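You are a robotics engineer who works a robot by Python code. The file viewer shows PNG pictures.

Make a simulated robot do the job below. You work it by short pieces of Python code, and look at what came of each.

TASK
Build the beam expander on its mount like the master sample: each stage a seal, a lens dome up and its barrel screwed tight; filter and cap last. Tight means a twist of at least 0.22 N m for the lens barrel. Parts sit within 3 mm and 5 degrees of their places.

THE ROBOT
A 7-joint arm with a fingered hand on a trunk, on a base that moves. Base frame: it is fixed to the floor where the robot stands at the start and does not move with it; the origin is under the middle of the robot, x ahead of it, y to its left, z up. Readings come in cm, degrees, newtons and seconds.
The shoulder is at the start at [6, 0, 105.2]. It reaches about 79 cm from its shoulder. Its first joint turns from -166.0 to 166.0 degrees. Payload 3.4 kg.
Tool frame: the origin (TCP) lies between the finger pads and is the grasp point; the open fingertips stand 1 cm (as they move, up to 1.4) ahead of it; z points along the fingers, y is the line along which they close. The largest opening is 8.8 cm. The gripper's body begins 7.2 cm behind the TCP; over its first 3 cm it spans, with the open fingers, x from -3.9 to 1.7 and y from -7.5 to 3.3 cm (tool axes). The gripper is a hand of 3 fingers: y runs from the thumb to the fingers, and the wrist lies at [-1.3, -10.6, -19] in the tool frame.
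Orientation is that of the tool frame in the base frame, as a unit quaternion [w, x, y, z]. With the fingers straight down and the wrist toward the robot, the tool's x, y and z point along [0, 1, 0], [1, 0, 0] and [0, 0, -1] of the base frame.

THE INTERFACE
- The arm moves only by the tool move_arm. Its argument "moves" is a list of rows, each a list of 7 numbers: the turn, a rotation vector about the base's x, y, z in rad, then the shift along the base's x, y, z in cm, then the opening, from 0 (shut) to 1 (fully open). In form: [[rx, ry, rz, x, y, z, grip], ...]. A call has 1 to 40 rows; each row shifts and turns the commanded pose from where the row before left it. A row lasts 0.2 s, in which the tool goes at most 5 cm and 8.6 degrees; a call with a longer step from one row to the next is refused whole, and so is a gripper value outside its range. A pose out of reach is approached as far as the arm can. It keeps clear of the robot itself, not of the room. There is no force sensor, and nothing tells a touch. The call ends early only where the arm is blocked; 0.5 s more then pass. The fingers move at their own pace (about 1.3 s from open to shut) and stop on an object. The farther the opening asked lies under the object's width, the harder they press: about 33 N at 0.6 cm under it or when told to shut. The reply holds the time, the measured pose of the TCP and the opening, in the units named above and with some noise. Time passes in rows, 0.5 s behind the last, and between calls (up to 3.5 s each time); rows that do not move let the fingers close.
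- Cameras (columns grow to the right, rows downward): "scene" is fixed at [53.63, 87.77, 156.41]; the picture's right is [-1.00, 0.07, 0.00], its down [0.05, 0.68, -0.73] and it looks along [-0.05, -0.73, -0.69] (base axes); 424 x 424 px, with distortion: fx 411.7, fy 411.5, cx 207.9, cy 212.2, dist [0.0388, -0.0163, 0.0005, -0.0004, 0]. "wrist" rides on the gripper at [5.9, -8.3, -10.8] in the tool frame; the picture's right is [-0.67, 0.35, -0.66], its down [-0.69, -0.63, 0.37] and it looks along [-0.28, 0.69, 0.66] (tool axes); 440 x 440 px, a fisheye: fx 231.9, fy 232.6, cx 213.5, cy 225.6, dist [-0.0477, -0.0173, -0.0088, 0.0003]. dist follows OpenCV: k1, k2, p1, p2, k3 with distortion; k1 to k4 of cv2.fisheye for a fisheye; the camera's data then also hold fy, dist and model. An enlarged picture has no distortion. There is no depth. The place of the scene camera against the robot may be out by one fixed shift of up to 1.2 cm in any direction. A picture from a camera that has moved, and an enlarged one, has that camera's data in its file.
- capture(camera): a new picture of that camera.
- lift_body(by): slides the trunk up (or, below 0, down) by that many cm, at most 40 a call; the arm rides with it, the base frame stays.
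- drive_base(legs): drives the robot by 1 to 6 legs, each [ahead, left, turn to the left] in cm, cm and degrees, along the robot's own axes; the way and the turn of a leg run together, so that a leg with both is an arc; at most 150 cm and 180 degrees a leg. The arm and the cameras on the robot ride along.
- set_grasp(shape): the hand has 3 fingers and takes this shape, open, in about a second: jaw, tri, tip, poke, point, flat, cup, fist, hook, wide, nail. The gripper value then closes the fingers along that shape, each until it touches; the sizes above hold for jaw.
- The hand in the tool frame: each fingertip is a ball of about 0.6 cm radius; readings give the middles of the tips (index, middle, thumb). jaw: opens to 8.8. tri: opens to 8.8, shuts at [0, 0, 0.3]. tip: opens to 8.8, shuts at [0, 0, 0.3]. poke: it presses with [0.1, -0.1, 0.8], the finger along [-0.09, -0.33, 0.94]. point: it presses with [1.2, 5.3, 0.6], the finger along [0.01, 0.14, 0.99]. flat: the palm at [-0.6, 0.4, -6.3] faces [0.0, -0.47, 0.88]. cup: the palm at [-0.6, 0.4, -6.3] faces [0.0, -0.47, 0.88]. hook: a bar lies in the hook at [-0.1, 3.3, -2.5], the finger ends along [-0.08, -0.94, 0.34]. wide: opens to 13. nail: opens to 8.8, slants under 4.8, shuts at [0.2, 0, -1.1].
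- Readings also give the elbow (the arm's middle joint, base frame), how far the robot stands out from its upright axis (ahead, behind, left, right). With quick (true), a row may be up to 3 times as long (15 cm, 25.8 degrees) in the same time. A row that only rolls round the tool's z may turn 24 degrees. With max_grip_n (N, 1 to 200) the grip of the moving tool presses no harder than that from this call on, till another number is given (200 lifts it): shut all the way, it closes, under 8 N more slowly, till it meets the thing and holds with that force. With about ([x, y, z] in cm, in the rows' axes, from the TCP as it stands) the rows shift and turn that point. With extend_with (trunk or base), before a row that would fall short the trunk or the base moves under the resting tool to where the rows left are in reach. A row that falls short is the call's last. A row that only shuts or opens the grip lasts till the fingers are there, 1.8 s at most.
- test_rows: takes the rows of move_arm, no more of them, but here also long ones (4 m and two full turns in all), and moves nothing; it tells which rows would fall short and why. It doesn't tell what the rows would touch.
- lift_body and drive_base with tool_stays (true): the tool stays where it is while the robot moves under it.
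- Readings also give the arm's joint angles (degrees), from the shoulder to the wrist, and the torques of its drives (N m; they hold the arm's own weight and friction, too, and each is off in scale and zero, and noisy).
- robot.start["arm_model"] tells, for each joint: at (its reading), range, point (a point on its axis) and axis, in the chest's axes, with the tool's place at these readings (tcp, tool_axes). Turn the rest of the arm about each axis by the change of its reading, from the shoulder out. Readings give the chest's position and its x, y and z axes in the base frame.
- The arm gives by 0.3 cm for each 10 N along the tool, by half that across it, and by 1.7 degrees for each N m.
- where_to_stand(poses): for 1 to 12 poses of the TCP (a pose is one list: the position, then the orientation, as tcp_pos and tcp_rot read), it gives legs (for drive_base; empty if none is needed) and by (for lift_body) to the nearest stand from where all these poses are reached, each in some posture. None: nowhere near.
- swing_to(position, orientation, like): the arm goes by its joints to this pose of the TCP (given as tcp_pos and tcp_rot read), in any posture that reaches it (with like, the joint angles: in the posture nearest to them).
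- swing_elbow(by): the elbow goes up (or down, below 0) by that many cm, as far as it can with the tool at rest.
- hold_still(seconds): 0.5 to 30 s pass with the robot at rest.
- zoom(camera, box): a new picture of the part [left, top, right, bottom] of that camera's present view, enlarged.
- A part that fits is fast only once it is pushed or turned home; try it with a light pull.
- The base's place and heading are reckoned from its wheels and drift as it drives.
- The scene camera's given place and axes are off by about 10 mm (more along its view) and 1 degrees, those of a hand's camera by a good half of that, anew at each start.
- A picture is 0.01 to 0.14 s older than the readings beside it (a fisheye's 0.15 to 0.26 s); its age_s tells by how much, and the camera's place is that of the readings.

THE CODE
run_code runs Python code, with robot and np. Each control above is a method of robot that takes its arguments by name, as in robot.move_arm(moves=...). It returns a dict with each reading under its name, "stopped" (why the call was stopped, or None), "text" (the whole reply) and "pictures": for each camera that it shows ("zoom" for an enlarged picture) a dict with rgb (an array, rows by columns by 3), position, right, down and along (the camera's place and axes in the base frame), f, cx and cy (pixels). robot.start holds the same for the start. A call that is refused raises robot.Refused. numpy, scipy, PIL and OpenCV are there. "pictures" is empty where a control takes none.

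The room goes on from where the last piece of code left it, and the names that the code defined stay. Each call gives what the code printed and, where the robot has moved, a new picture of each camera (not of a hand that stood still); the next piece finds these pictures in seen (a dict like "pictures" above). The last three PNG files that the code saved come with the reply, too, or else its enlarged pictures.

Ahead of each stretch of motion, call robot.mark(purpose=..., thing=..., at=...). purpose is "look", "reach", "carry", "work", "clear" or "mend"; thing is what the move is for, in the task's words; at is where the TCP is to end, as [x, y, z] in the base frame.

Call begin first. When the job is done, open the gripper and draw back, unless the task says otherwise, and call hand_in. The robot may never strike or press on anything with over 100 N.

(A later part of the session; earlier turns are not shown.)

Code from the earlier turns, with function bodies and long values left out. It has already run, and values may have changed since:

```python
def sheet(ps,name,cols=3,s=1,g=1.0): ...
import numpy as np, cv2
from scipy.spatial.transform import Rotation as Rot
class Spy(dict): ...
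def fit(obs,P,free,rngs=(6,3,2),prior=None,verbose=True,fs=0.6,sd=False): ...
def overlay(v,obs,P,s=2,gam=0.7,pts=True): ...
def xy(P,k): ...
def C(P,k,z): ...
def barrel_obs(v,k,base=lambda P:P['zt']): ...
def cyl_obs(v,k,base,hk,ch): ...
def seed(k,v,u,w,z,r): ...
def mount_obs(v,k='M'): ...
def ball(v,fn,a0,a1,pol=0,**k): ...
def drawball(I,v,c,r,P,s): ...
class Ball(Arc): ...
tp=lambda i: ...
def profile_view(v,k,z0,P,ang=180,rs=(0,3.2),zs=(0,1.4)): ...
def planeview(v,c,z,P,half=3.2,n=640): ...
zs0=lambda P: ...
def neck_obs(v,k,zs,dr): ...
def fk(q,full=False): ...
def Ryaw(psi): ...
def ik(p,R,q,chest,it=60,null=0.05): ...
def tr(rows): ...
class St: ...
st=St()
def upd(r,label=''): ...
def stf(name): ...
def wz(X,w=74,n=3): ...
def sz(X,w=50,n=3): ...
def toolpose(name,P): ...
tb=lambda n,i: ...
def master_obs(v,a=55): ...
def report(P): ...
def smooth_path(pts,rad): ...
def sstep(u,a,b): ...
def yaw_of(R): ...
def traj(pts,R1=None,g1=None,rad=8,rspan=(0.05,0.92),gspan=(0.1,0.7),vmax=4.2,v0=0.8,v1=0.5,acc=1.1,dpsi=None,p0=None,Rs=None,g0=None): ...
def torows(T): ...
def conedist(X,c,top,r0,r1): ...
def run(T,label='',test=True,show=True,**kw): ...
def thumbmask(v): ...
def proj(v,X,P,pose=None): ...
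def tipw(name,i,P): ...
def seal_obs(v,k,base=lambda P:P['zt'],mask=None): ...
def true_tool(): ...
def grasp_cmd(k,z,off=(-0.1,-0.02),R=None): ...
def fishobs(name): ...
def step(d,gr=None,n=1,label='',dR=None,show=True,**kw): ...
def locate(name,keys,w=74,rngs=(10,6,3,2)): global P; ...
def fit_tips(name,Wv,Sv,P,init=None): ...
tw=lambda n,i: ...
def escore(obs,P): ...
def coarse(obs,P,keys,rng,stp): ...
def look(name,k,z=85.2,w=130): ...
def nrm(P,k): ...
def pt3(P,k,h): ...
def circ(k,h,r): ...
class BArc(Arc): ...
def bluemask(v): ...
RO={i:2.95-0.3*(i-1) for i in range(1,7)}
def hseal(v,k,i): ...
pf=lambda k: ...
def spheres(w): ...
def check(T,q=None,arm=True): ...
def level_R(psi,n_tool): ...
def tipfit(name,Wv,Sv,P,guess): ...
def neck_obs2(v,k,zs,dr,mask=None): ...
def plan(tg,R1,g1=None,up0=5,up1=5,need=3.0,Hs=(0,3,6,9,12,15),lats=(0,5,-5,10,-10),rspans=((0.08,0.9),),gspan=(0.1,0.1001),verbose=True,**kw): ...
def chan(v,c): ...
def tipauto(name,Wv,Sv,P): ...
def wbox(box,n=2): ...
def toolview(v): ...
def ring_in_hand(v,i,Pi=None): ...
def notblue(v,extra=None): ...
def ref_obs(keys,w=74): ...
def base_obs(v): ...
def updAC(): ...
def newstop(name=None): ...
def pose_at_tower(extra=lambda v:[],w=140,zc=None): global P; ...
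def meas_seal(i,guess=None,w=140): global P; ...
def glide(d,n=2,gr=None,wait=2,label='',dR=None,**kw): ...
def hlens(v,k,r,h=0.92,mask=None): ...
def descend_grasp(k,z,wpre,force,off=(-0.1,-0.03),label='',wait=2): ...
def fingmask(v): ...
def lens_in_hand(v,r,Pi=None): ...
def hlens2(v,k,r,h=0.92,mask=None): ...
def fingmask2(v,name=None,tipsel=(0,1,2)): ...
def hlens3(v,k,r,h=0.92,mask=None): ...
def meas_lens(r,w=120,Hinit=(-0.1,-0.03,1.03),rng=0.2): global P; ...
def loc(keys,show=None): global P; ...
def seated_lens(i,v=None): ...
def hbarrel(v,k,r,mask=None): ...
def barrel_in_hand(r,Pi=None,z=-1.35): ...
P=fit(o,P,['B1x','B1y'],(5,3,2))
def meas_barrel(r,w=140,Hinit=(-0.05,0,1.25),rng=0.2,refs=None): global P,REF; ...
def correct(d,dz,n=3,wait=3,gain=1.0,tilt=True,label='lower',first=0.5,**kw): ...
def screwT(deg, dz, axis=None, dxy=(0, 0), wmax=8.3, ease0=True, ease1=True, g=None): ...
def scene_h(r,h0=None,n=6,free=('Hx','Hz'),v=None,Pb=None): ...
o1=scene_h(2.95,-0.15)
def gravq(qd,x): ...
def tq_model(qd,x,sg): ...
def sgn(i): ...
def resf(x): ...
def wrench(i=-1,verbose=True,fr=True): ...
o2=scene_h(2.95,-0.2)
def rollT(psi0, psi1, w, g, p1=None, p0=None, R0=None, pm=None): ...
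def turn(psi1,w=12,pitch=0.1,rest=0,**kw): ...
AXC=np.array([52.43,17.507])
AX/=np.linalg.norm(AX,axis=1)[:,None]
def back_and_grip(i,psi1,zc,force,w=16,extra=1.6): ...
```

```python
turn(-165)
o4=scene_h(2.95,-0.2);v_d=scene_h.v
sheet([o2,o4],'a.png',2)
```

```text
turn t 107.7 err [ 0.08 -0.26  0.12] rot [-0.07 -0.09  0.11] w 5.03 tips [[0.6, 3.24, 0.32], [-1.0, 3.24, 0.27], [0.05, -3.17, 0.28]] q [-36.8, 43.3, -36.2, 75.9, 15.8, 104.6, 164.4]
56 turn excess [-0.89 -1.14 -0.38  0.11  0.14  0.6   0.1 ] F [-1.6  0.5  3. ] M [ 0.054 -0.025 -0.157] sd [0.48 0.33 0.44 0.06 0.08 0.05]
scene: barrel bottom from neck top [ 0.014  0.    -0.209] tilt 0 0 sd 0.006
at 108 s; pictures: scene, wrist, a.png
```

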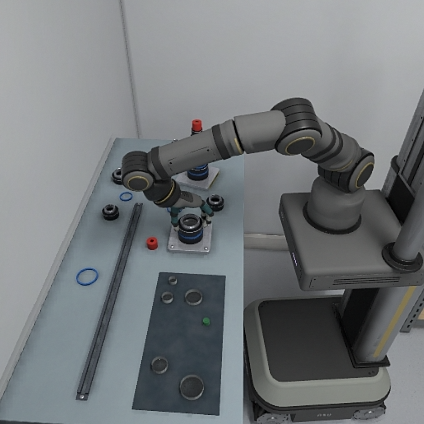

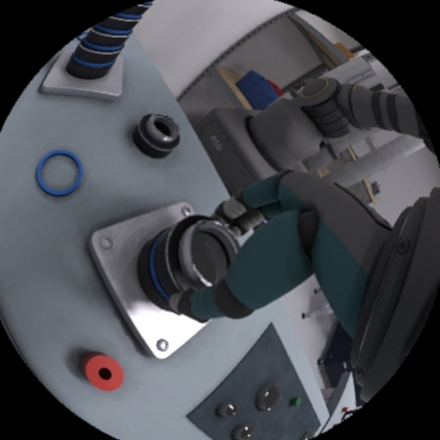

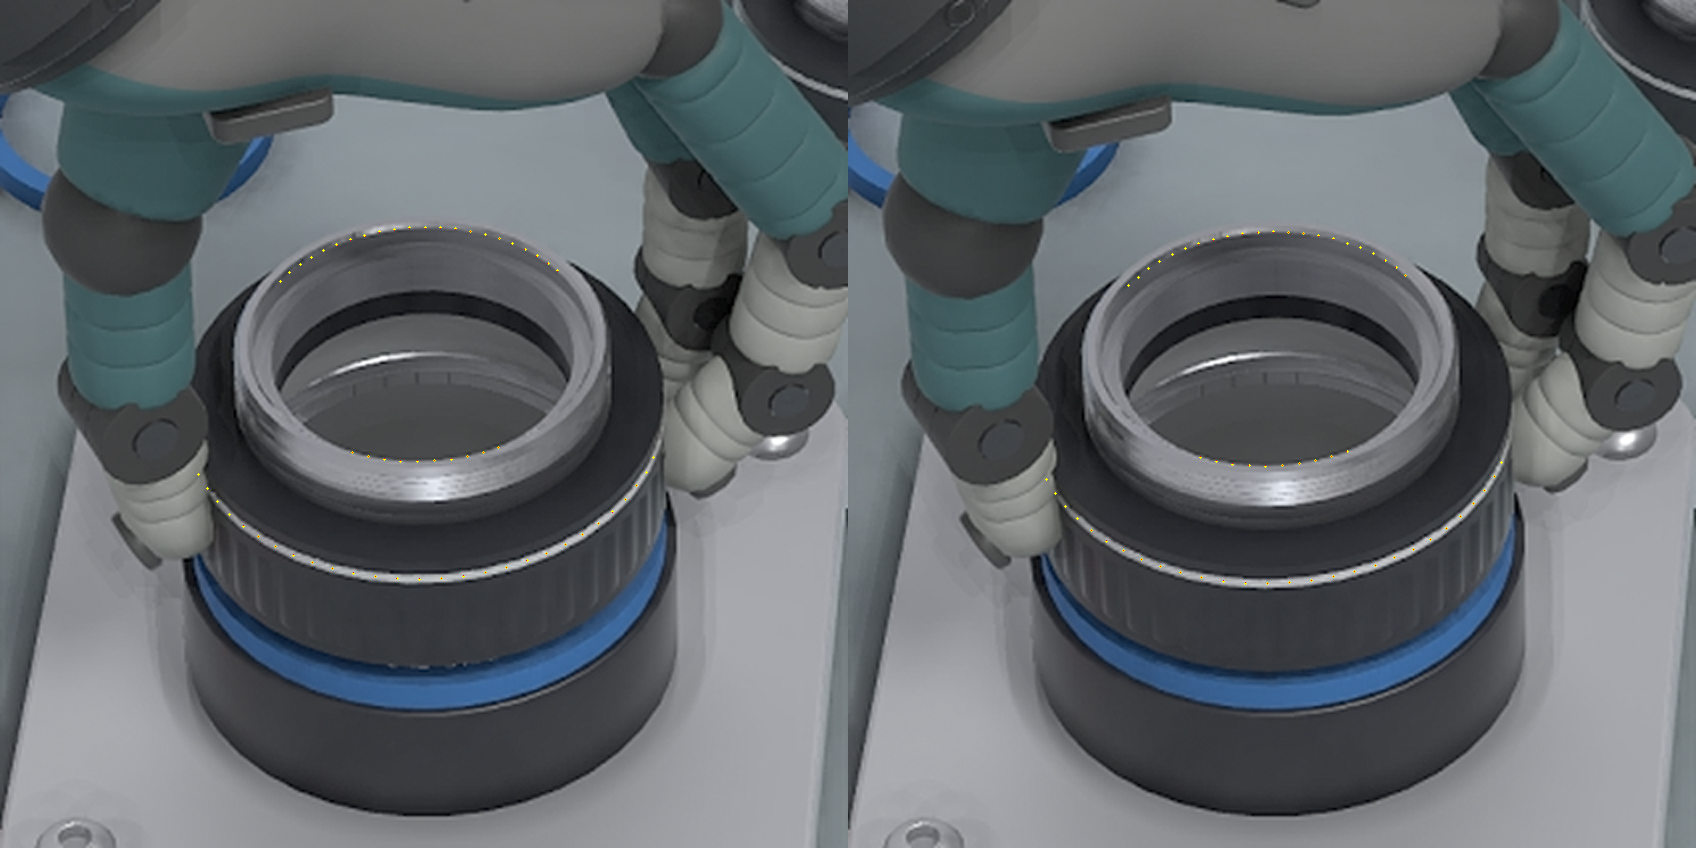

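```python
def back_and_grip(i,psi1,zc,force,w=16,extra=1.6,chk=False):
    go=min(1,(2*RO[i]+extra)/8.8)
    T=[(st.cp,st.cR,go)]+rollT(st.psi,psi1,w,go,np.r_[AXC,zc])
    T+=[(T[-1][0],T[-1][1],0.0)]
    c=check(T) if chk else [{'master':99}]
    assert c[0]['master']>2.0,c
    r=run(T,'back',show=False,test=chk,max_grip_n=force);assert r is not None and not r['stopped']
    st.psi=psi1;print('back t',r['time'],'err',(st.p-st.cp).round(2),'w',st.w,'q',r['joint angles'],'clear',c[0]['master'])
back_and_grip(1,113,89.83,18);turn(-165,test=False)
o5=scene_h(2.95,-0.28);v_e=scene_h.v
sheet([o4,o5],'a.png',2)
```

```text
back t 115.2 err [ 0.05 -0.19  0.1 ] w 5.08 q [-123.0, -65.6, -93.9, 96.1, -29.4, 76.6, -82.3] clear 99
turn t 120.8 err [ 0.04 -0.25  0.11] rot [-0.13  0.39  0.11] w 5.17 tips [[0.47, 3.15, 0.3], [-0.89, 3.11, 0.46], [0.1, -3.39, 0.3]] q [-35.6, 43.4, -34.4, 75.5, 15.0, 104.7, 165.2]
58 turn excess [-1.33 -0.64  0.52 -1.15  0.79  0.31 -0.1 ] F [0.3 3.5 2.6] M [ 0.088  0.053 -0.087] sd [0.48 0.33 0.43 0.06 0.08 0.05]
scene: barrel bottom from neck top [ 0.012  0.    -0.286] tilt 0 0 sd 0.006
at 121 s; pictures: scene, wrist, a.png
```

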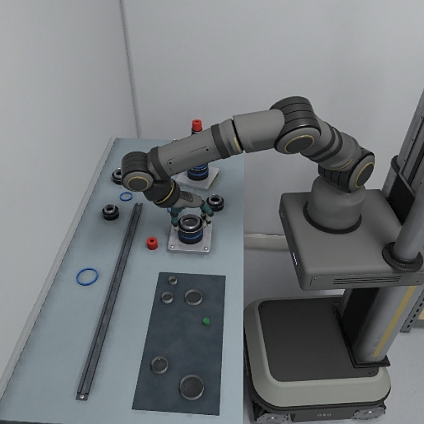

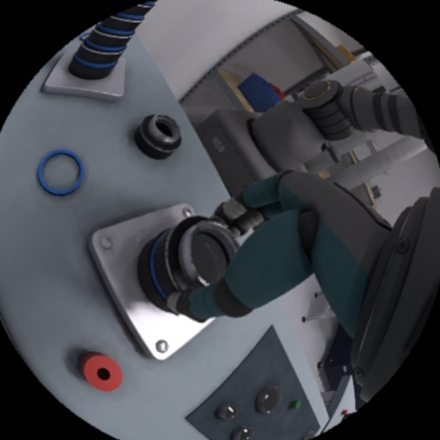

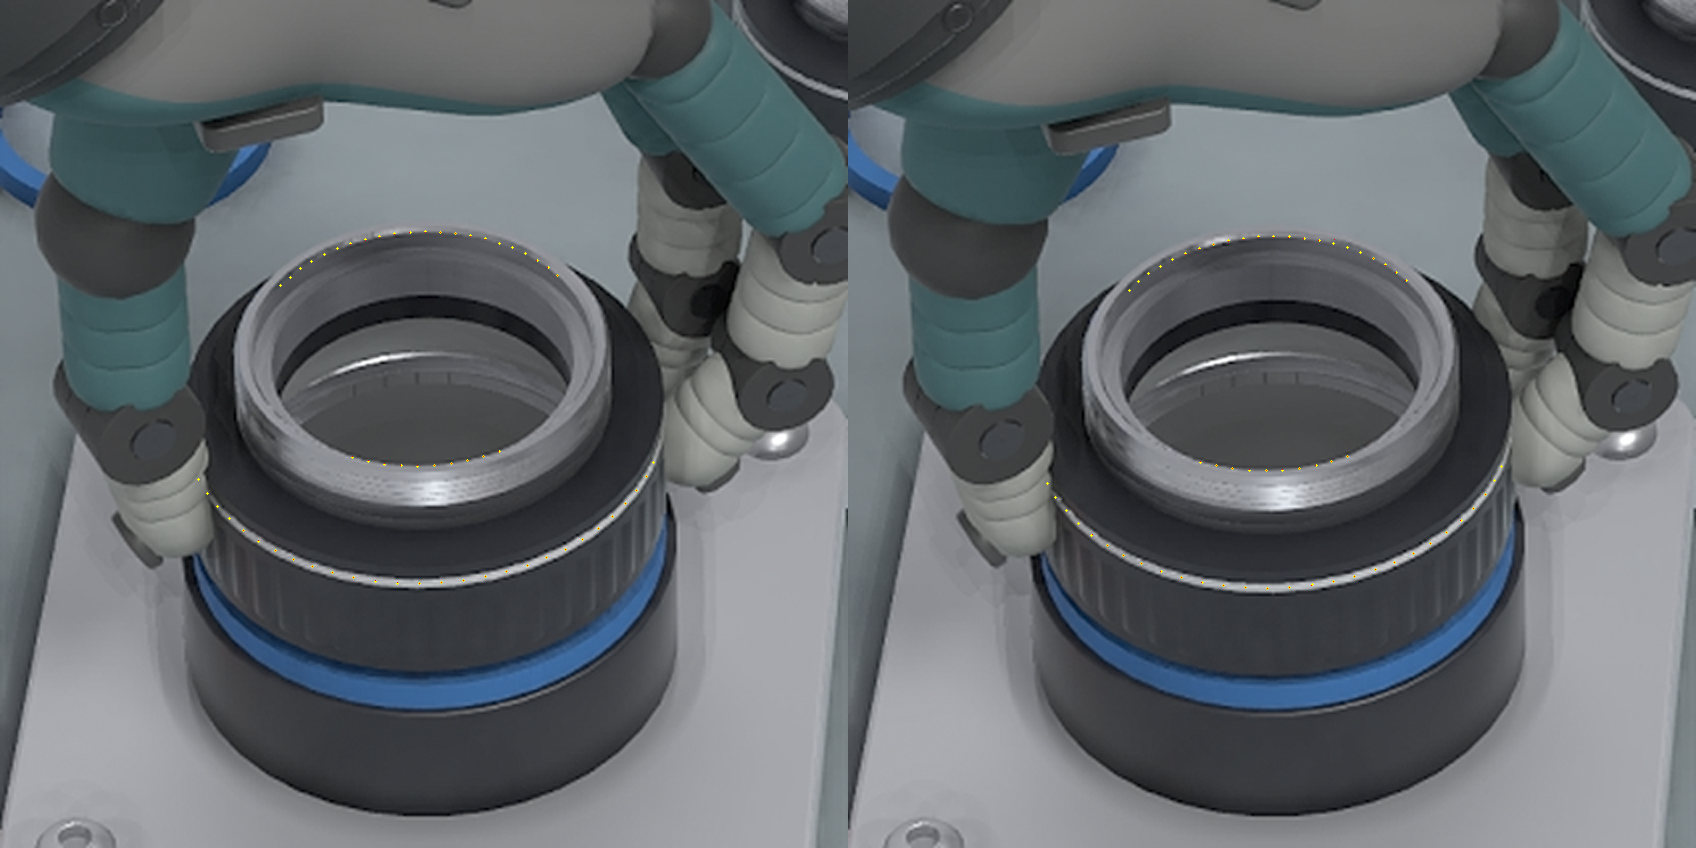

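```python
back_and_grip(1,113,89.72,18);turn(-162,test=False)
o6=scene_h(2.95,-0.36);v_f=scene_h.v
sheet([o5,o6],'a.png',2)
```

```text
back t 128.2 err [ 0.05 -0.09  0.06] w 5.32 q [-123.1, -63.3, -95.8, 96.2, -26.4, 75.3, -84.3] clear 99
turn t 133.7 err [ 0.09 -0.13  0.11] rot [-0.28  0.2  -0.18] w 5.09 tips [[0.48, 3.11, 0.44], [-0.9, 2.94, 0.36], [-0.12, -3.36, 0.34]] q [-35.5, 42.5, -32.6, 76.3, 12.6, 103.5, 164.0]
60 turn excess [ 0.07 -0.18 -0.12 -0.57  0.24  0.05  0.04] F [0.7 0.8 1.1] M [ 0.061  0.039 -0.139] sd [0.48 0.33 0.44 0.06 0.08 0.05]
scene: barrel bottom from neck top [ 0.014  0.    -0.362] tilt 0 0 sd 0.006
at 134 s; pictures: scene, wrist, a.png
```

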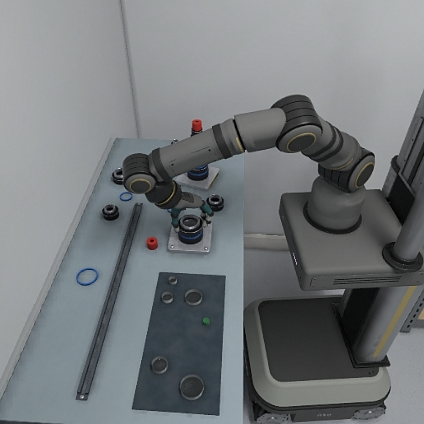

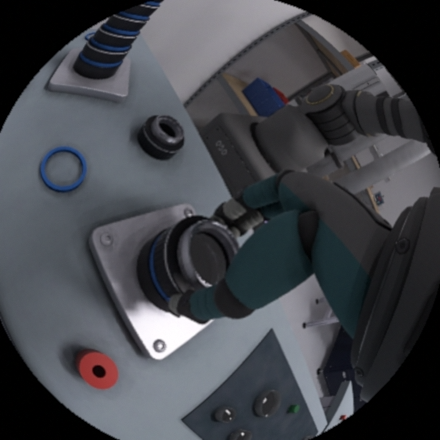

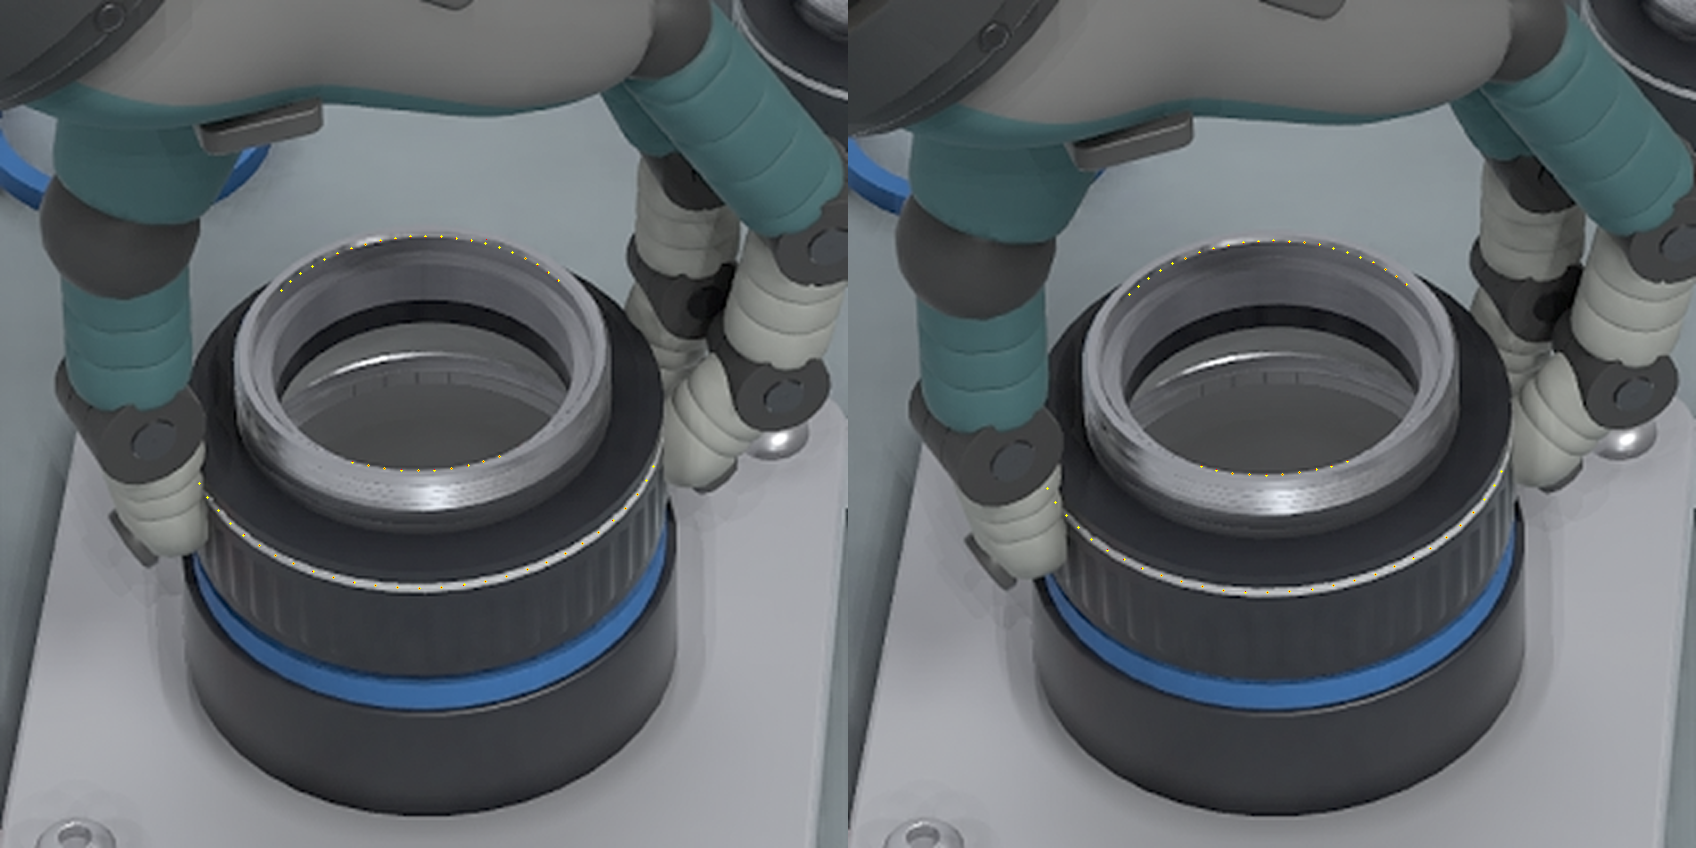

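```python
back_and_grip(1,113,89.66,18);turn(-20,test=False)
o7=scene_h(2.95,-0.39);v_g=scene_h.v
sheet([o6,o7],'a.png',2)
```

```text
back t 141.0 err [ 0.09 -0.2  -0.03] w 5.59 q [-123.6, -61.5, -97.6, 95.9, -24.4, 74.7, -86.1] clear 99
turn t 144.4 err [ 0.07 -0.12 -0.04] rot [-0.09 -0.07 -0.2 ] w 4.92 tips [[0.51, 3.26, 0.28], [-0.9, 3.15, 0.31], [-0.05, -3.21, 0.31]] q [-43.7, -1.2, -23.5, 131.9, -53.0, 30.0, 82.9]
62 turn excess [-1.37  0.01  0.58  0.33  0.18 -0.03  0.09] F [-1.8  1.5  0.4] M [-0.058 -0.022 -0.113] sd [0.68 0.35 0.7  0.07 0.08 0.06]
scene: barrel bottom from neck top [ 0.011  0.    -0.398] tilt 0 0 sd 0.006
at 144 s; pictures: scene, wrist, a.png
```

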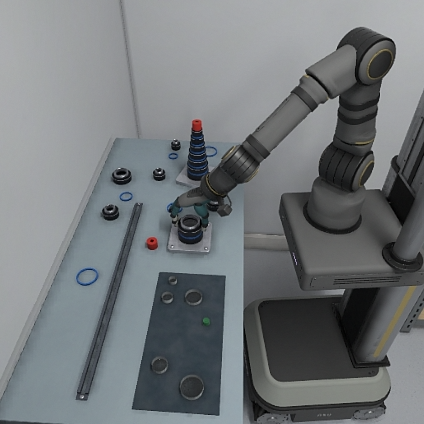

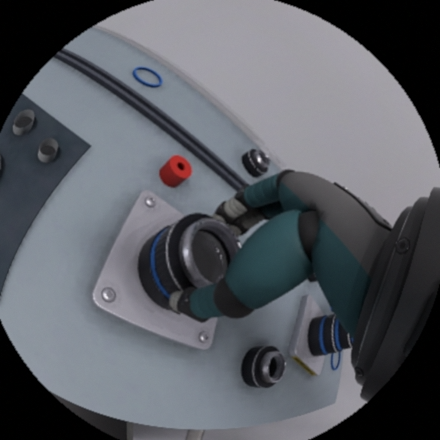

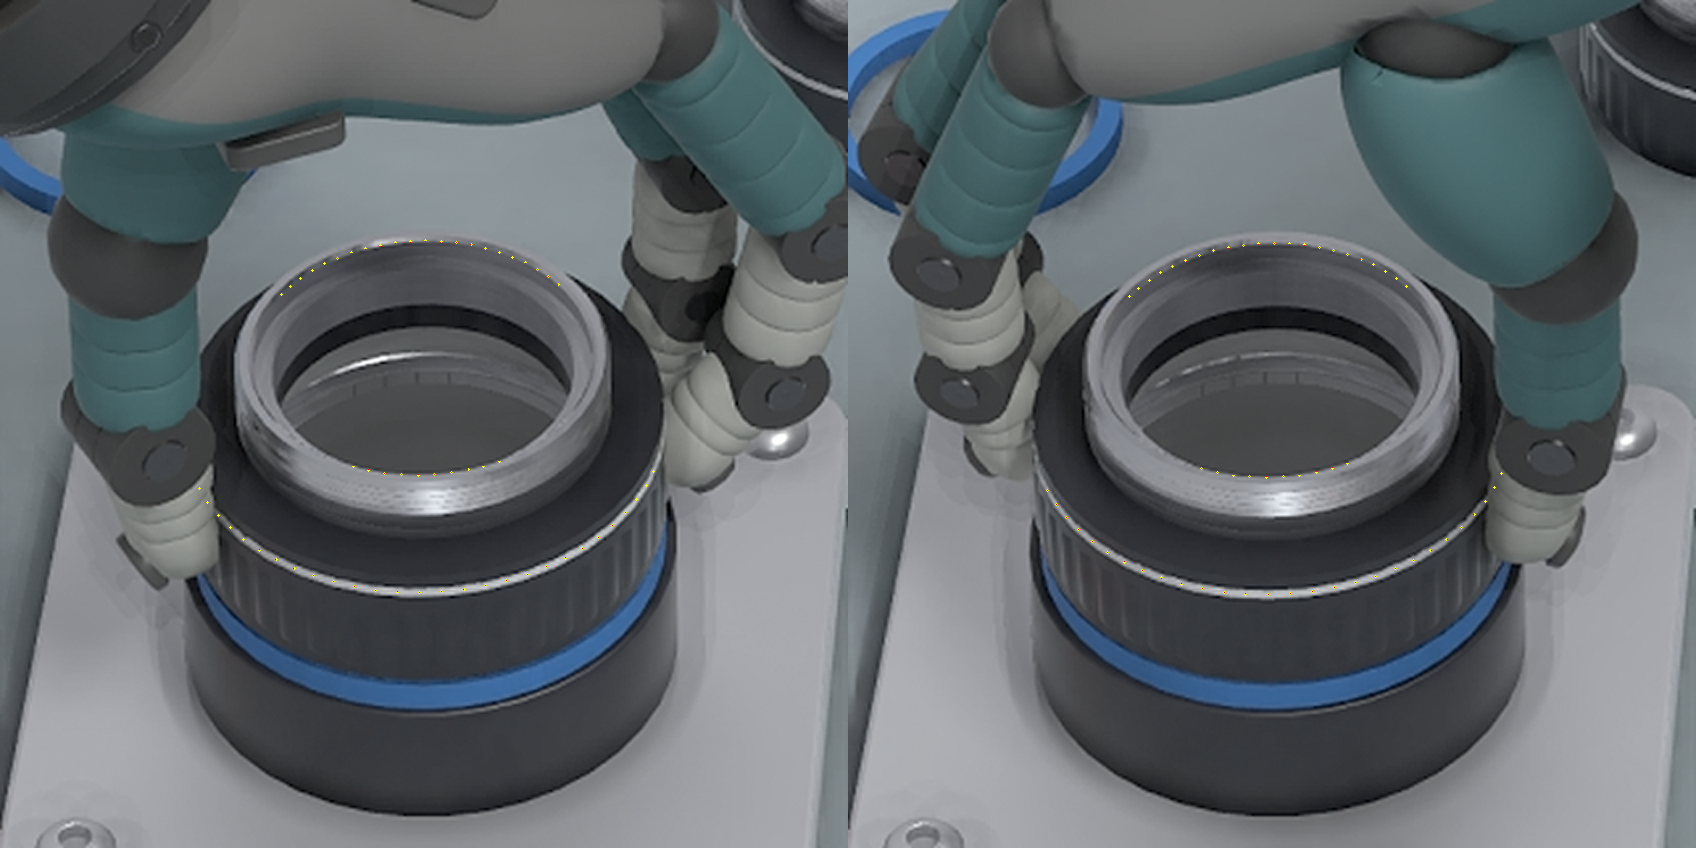

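```python
turn(-162,w=10,test=False)
o8=scene_h(2.95,-0.43);v_h=scene_h.v
sheet([o7,o8],'a.png',2)
```

```text
turn t 148.6 err [ 0.09 -0.2  -0.02] rot [-0.16 -0.03  0.07] w 4.89 tips [[0.54, 3.26, 0.29], [-0.93, 3.11, 0.28], [-0.1, -3.26, 0.28]] q [-34.4, 42.1, -30.8, 76.2, 11.7, 103.2, 164.5]
63 turn excess [ 0.96 -1.28 -0.41 -0.07 -0.33  0.15  0.13] F [ 0.2 -1.1  2.3] M [-0.014 -0.042 -0.063] sd [0.48 0.33 0.43 0.06 0.08 0.05]
scene: barrel bottom from neck top [ 0.015  0.    -0.436] tilt 0 0 sd 0.006
at 149 s; pictures: scene, wrist, a.png
```

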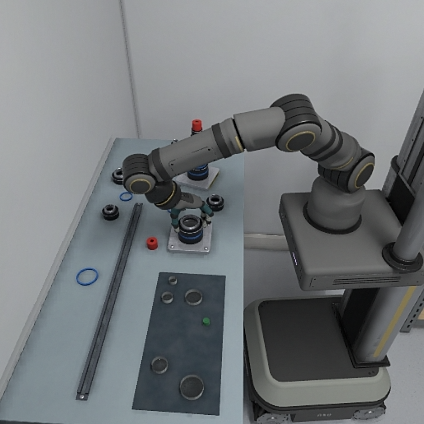

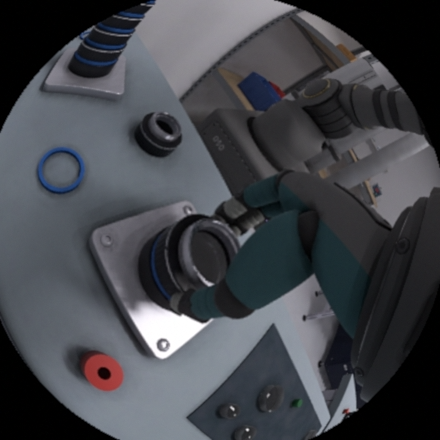

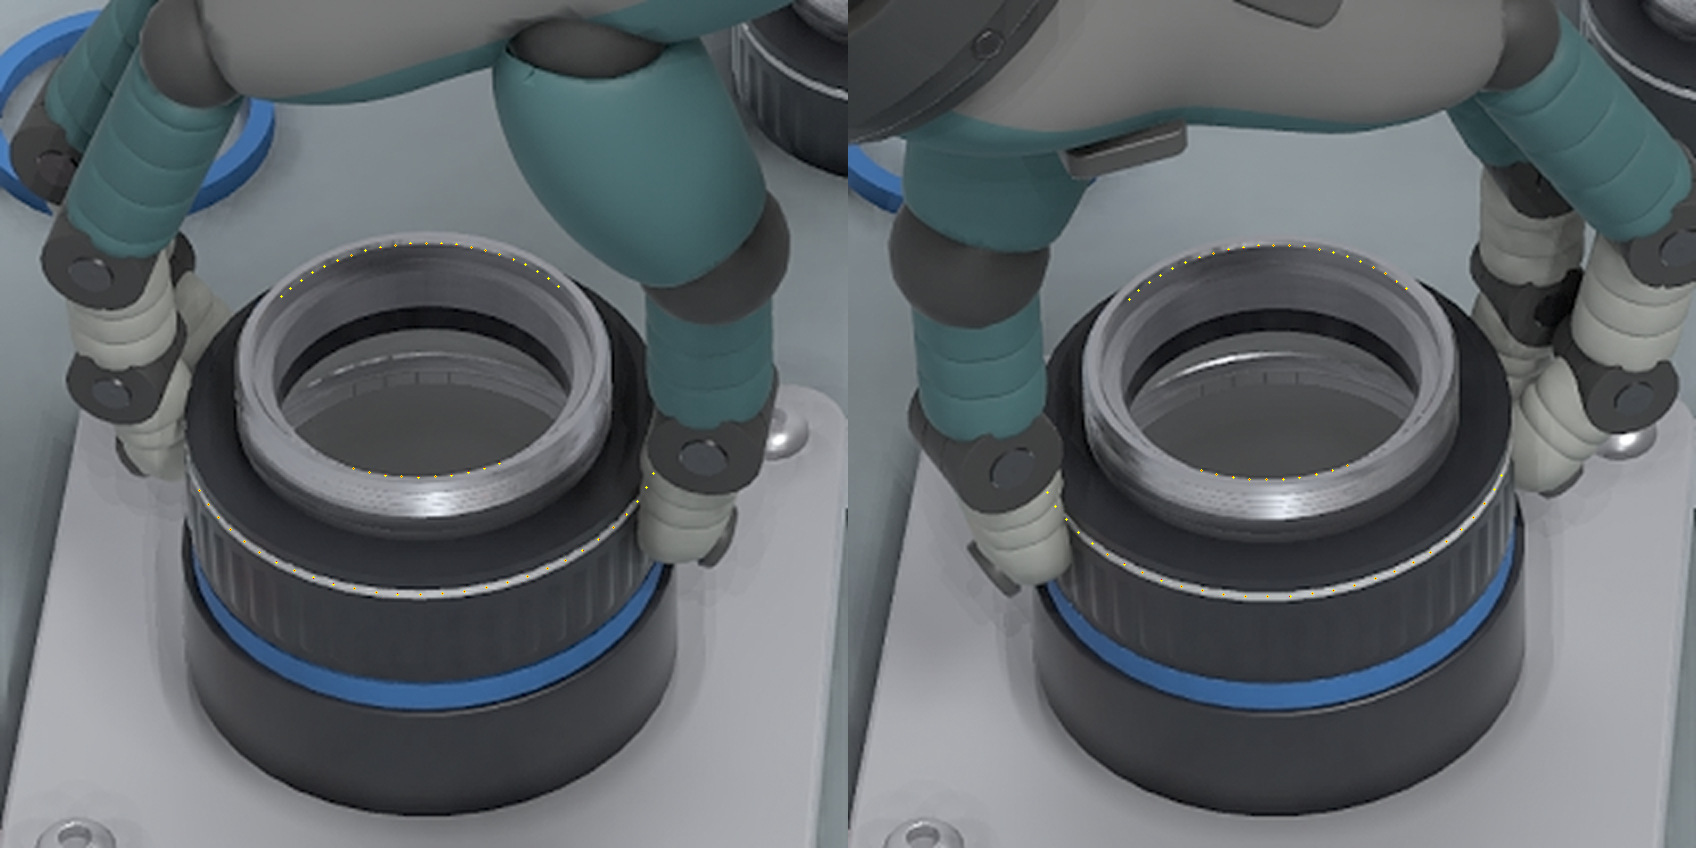

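```python
back_and_grip(1,90,89.6,18);turn(-5,w=8,pitch=0.05,test=False)
o9=scene_h(2.95,-0.45);v_i=scene_h.v
sheet([o8,o9],'a.png',2)
```

```text
back t 156.3 err [ 0.12 -0.18  0.  ] w 4.87 q [-113.9, -54.7, -96.6, 107.2, -20.9, 57.3, -70.6] clear 99
turn t 159.4 err [ 0.12 -0.11  0.09] rot [ 0.07 -0.25  1.35] w 4.77 tips [[0.7, 3.21, 0.23], [-0.91, 3.3, 0.23], [-0.49, -3.23, 0.22]] q [-44.1, -4.0, -29.3, 134.4, -44.4, 18.1, 56.7]
65 turn excess [ 0.34  0.48  0.13 -0.73  0.62  0.03  1.  ] F [ 2.6  2.9 -1.6] M [-0.158 -0.019 -1.149] sd [0.77 0.36 0.79 0.07 0.08 0.06]
scene: barrel bottom from neck top [ 0.012  0.    -0.446] tilt 0 0 sd 0.006
at 159 s; pictures: scene, wrist, a.png
```

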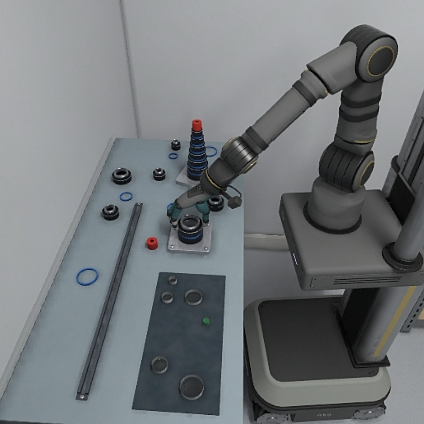

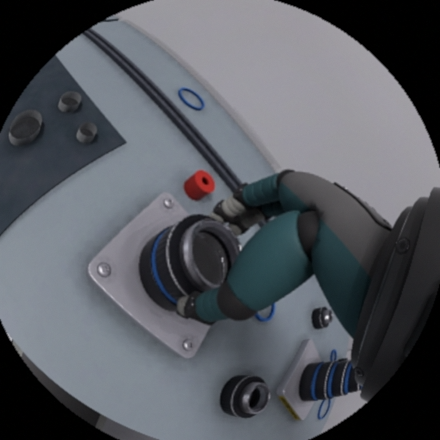

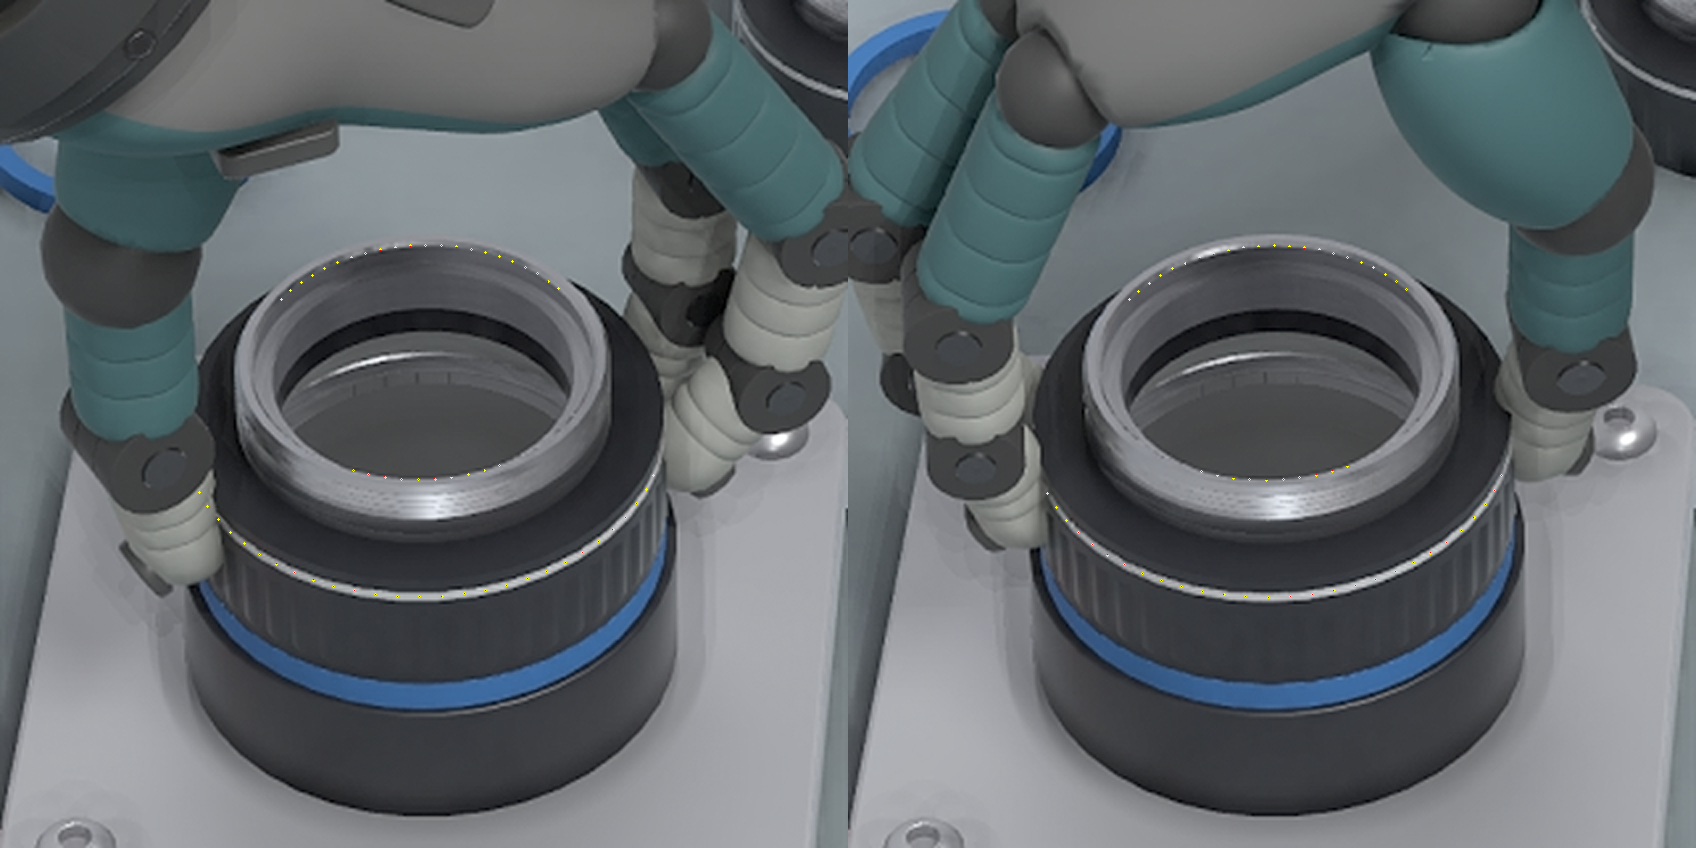

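```python
import linecache
P['Tz1']=P['Tz'];P['Tz']=P['Tz']+2.2
st.tower=91.2;st.held=0
for psi in (-10,15,35):
    R1=Ryaw(psi);tg=C(P,'S2',89.3)+np.array([-0.12,0.2,0])
    g0=st.g;st.g=7.3/8.8
    T=plan(tg,R1,None,up0=4,up1=3,lats=(0,-5,-8,-11,5,10,14),rspans=((0.08,0.9),(0.5,0.95)))
    print(psi,robot.test_rows(moves=torows(T))['text'][:200]);st.g=g0
    print(np.array([t[0] for t in T])[::2].round(1).tolist())
```

```text
plan rows 18 H,lat,rs (15, 0, (0.08, 0.9)) {'master': 3.6, 'tower': 8.1, 'wall': 22.5, 'reach': 38.9, 'j6': 22.0, 'elz': 117.0} {'master': (10, 0), 'wall': (0, 6), 'tower': (0, 10)} [-56. -49. -94. 117. -48.  33.  -9.]
-10 every row is in reach
fingertips at the last pose, as now bent (base frame): [[48.8, -19.7, 89.1], [48.7, -21.3, 89.1], [42.3, -19.8, 89.2]]
[[52.4, 17.5, 90.9], [52.3, 17.0, 96.6], [51.6, 13.0, 103.6], [50.3, 6.3, 108.1], [48.9, -1.6, 109.6], [47.4, -9.3, 107.4], [46.2, -15.7, 102.6], [45.6, -19.3, 95.5], [45.5, -19.7, 90.3]]
plan rows 18 H,lat,rs (15, 0, (0.08, 0.9)) {'master': 3.0, 'tower': 8.1, 'wall': 22.5, 'reach': 42.0, 'j6': 22.0, 'elz': 111.1} {'master': (11, 0), 'wall': (0, 6), 'tower': (0, 10)} [-61. -65. -91. 106. -43.  51. -40.]
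15 every row is in reach
fingertips at the last pose, as now bent (base frame): [[48.5, -18.4, 89.1], [49.0, -19.9, 89.1], [42.6, -21.2, 89.2]]
[[52.4, 17.5, 90.9], [52.3, 17.0, 96.6], [51.6, 13.0, 103.6], [50.3, 6.3, 108.1], [48.9, -1.6, 109.6], [47.4, -9.3, 107.4], [46.2, -15.7, 102.6], [45.6, -19.3, 95.5], [45.5, -19.7, 90.3]]
plan rows 18 H,lat,rs (15, 5, (0.5, 0.95)) {'master': 3.9, 'tower': 8.1, 'wall': 19.7, 'reach': 44.6, 'j6': 22.0, 'elz': 109.9} {'master': (11, 0), 'wall': (7, 6), 'tower': (0, 10)} [-68. -68. -94.  95. -35.  65. -63.]
35 every row is in reach
fingertips at the last pose, as now bent (base frame): [[47.8, -17.4, 89.1], [48.8, -18.7, 89.1], [43.2, -22.1, 89.2]]
[[52.4, 17.5, 90.9], [52.5, 16.9, 96.7], [52.8, 12.7, 103.7], [53.2, 5.8, 108.0], [52.5, -2.3, 109.6], [50.2, -9.8, 107.4], [47.3, -15.9, 102.7], [45.7, -19.3, 95.6], [45.5, -19.7, 90.3]]
at 159 s; pictures: scene, wrist
```

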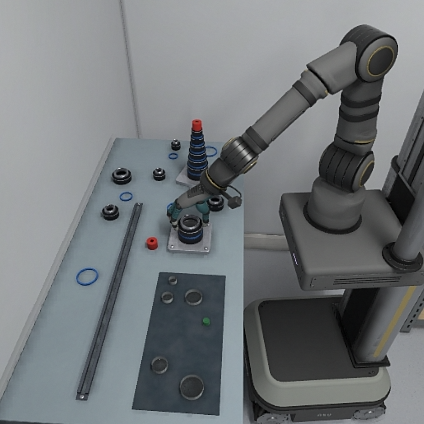

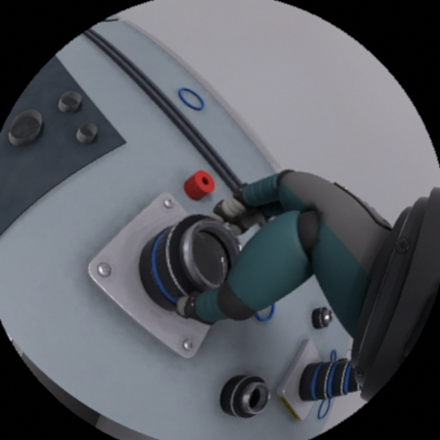

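```python
g0=st.g;st.g=7.3/8.8
for psi in (0,15):
  for xm in (38,36.5):
    R1=Ryaw(psi);tg=C(P,'S2',89.3)+np.array([-0.12,0.2,0])
    T=traj([st.cp+[0,0,5],[xm-1,-6,95.5],tg+[-1.0,0,4.5],tg],R1,rad=[5,16,5],rspan=(0.1,0.9))
    print(psi,xm,len(T),check(T),robot.test_rows(moves=torows(T))['text'][:200])
st.g=g0
print(np.array([t[0] for t in T]).round(1).tolist())
```

```text
0 38 15 ({'master': 1.7, 'tower': 2.5, 'wall': 22.5, 'reach': 37.6, 'j6': 21.9, 'elz': 111.9}, {'master': (7, 6), 'wall': (0, 6), 'tower': (2, 0)}, array([-57., -63., -89., 113., -55.,  45., -17.])) every row is in reach
fingertips at the last pose, as now bent (base frame): [[48.8, -19.2, 89.1], [48.9, -20.8, 89.1], [42.4, -20.3, 89.2]]
0 36.5 15 ({'master': 2.6, 'tower': 2.5, 'wall': 22.5, 'reach': 37.6, 'j6': 21.9, 'elz': 111.4}, {'master': (7, 6), 'wall': (0, 6), 'tower': (2, 0)}, array([-57., -65., -88., 113., -56.,  46., -16.])) would fall short: row 7 (row 7: joint 4 at its end (1 is at the shoulder); short by 2.0 cm and 0.0 degrees; another posture of the arm reaches the last pose; with extend_with the robot looks for a pla
15 38 15 ({'master': 1.4, 'tower': 2.5, 'wall': 22.5, 'reach': 40.2, 'j6': 21.9, 'elz': 108.5}, {'master': (8, 6), 'wall': (0, 6), 'tower': (2, 0)}, array([-61., -72., -87., 106., -51.,  56., -35.])) every row is in reach
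fingertips at the last pose, as now bent (base frame): [[48.5, -18.4, 89.1], [49.0, -19.9, 89.1], [42.6, -21.2, 89.2]]
15 36.5 15 ({'master': 2.5, 'tower': 2.5, 'wall': 22.5, 'reach': 40.2, 'j6': 21.9, 'elz': 108.1}, {'master': (8, 6), 'wall': (0, 6), 'tower': (2, 0)}, array([-61., -73., -87., 106., -53.,  56., -34.])) every row is in reach
fingertips at the last pose, as now bent (base frame): [[48.5, -18.3, 89.1], [49.0, -19.9, 89.1], [42.6, -21.1, 89.2]]
[[52.4, 17.5, 90.9], [52.0, 16.9, 93.1], [50.3, 14.6, 94.6], [47.9, 11.3, 94.8], [45.6, 8.0, 95.0], [43.2, 4.6, 95.1], [41.1, 1.2, 95.2], [39.4, -2.5, 95.2], [38.5, -6.5, 95.1], [38.9, -10.5, 94.9], [40.8, -14.1, 94.5], [43.0, -17.3, 93.9], [44.6, -19.3, 92.1], [45.3, -19.7, 90.3], [45.5, -19.7, 89.3]]
at 159 s; pictures: scene, wrist
```

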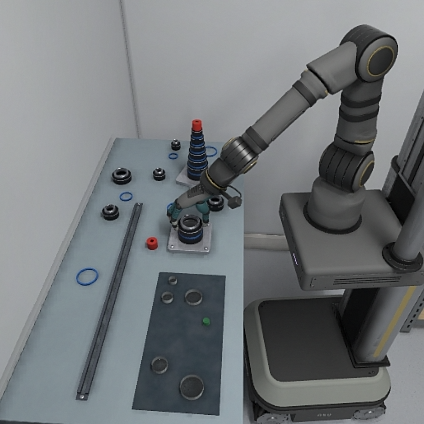

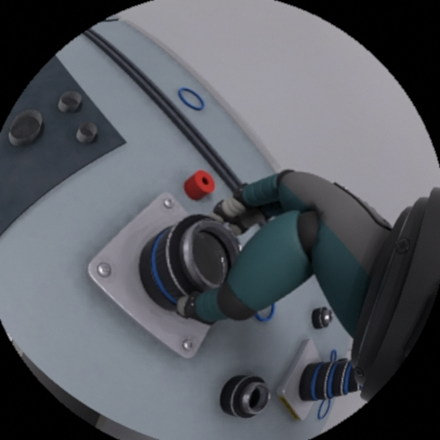

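```python
robot.mark(purpose='clear',thing='lens barrel 1',at=[52.5,17.4,94.0])
step([0,0,0],7.3/8.8,1,'release',show=False)
robot.mark(purpose='reach',thing='seal of stage 2',at=[45.6,-19.9,84.7])
R1=Ryaw(10);tg=C(P,'S2',88.8)+np.array([-0.12,0.2,0])
T=plan(tg,R1,None,up0=4,up1=3.5,Hs=(15,16.5),lats=(0,),need=3.5)
if plan.clear>3:
    run(T,'hover S2')
    r=upd(robot.set_grasp(shape='nail'),'nail');st.g=1;print(st.w,st.tips)
    newstop()
    for k in ['S2','S6','B6','B5','B2','S4','B3','S5']: print(k,proj(st.f,C(P,k,85.6),P)[0].round(0),end='; ')
    o10=scene_h(2.95,-0.45);sheet([o10],'a.png',1)
```

```text
plan rows 19 H,lat,rs (16.5, 0, (0.08, 0.9)) {'master': 4.1, 'tower': 8.0, 'wall': 22.5, 'reach': 41.7, 'j6': 21.9, 'elz': 111.8} {'master': (11, 0), 'wall': (0, 6), 'tower': (0, 10)} [-59. -63. -92. 109. -45.  47. -34.]
hover S2 t 165.1 tcp [ 45.58 -19.85  88.8 ] err [ 0.09 -0.18  0.  ] rot err [ 0.01 -0.16  0.14] w 7.16 tips [[0.53, 4.23, 0.36], [-0.92, 4.22, 0.31], [0.0, -4.31, 0.16]] q [-59.8, -64.0, -92.1, 107.9, -45.5, 47.8, -34.1] tq [0.71, 5.46, 3.28, -2.01, 0.13, -0.45, 0.04]
8.06 [[ 0.11  4.72  0.3 ]
 [-0.83 -0.26 -3.48]
 [ 0.03 -4.93  0.17]]
S2 [176. 271.]; S6 [224. 191.]; B6 [246. 230.]; B5 [188. 114.]; B2 [223. 106.]; S4 [111.  54.]; B3 [44. 70.]; S5 [188.  73.]; scene: barrel bottom from neck top [ 0.005  0.    -0.74 ] tilt 0 0 sd 0.013
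at 170 s; pictures: scene, wrist, a.png
```

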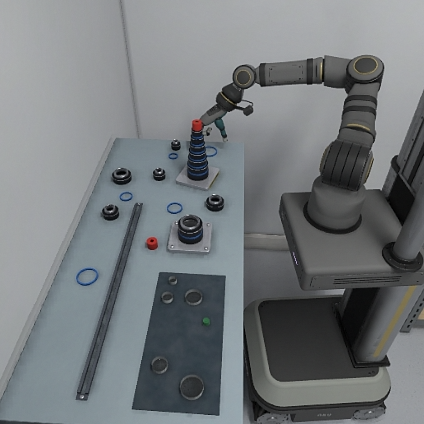

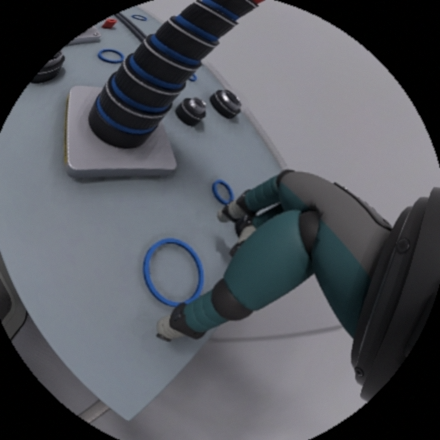

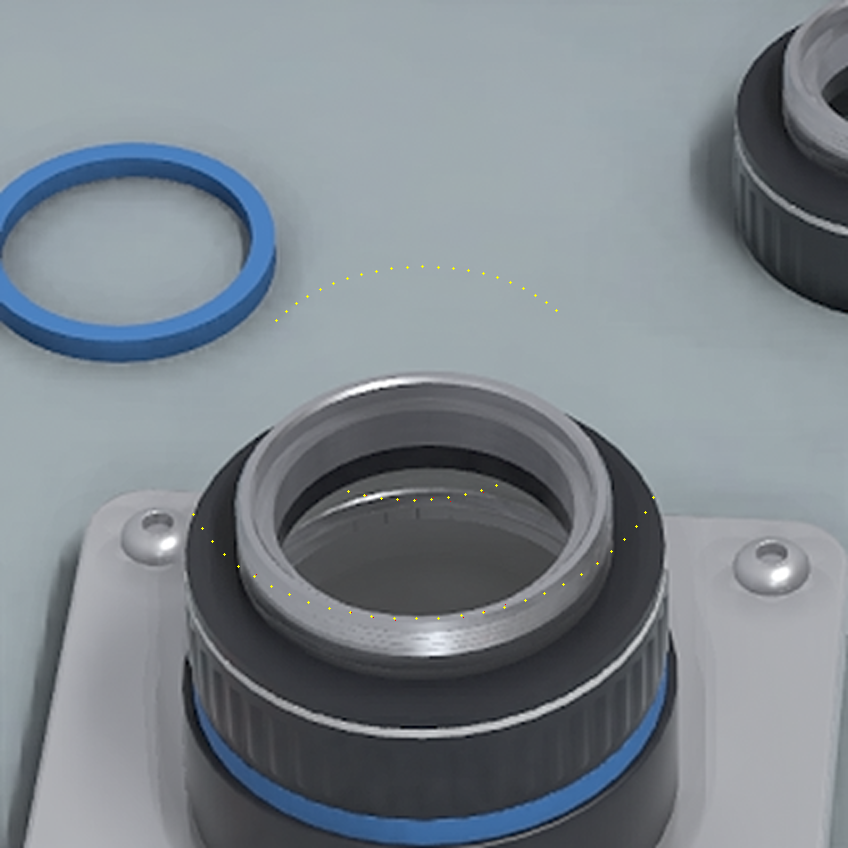

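```python
Vr,orf=loc(['S2','S6','B5','B2','S4'])
sheet([overlay(Vr[k],orf,P,1.2) for k in Vr],'b.png',5)
tg=grasp_cmd('S2',86.0,off=(-0.03,0.01))
T=traj([tg+[0,0,1.0],tg],g1=5.2/8.8,gspan=(-0.1,0.0),rad=1.0,vmax=1.2,v0=0.4,v1=0.2,acc=0.35)
run(T+[T[-1]]*2,'low hover S2',test=False,max_grip_n=5)
nm=newstop()
Vr,orf=ref_obs(['S2','S6','B5','B2','S4']);P=fit(orf,P,stf(nm),(8,5,3,2));print('tool',true_tool()[0],'true-cmd',true_tool()[0]-st.cp)
Wv={'o':wz(C(P,'S2',85.2),130),'f':wz(tipw(nm,0,P),50),'t':wz(tipw(nm,2,P),50)}
Sv={'o':sz(C(P,'S2',85.5),44),'g':sz(tipw(nm,0,P),24,6),'t':sz(tipw(nm,2,P),24,6)}
sheet([overlay(v,seal_obs(v,'S2'),P,1.45) for v in list(Wv.values())+list(Sv.values())],'a.png',3)
```

```text
n 438 med|r| 0.23 out 7%
tool [ 45.508 -19.802  88.814] true-cmd [ 0.02  -0.134  0.014]
low hover S2 t 181.3 tcp [ 45.78 -19.83  86.16] err [ 0.21 -0.12  0.17] rot err [ 0.01 -0.16 -0.02] w 5.43 tips [[-0.08, 2.84, -0.67], [-0.62, -0.29, -4.57], [0.15, -2.78, -0.85]] q [-61.0, -65.4, -95.9, 108.9, -47.6, 44.3, -34.5] tq [0.45, 5.65, 3.51, -2.1, 0.17, -0.36, 0.0]
n 426 med|r| 0.19 out 9%
tool [ 45.678 -19.797  86.066] true-cmd [ 0.106 -0.091  0.08 ]
at 181 s; pictures: scene, wrist, a.png
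```

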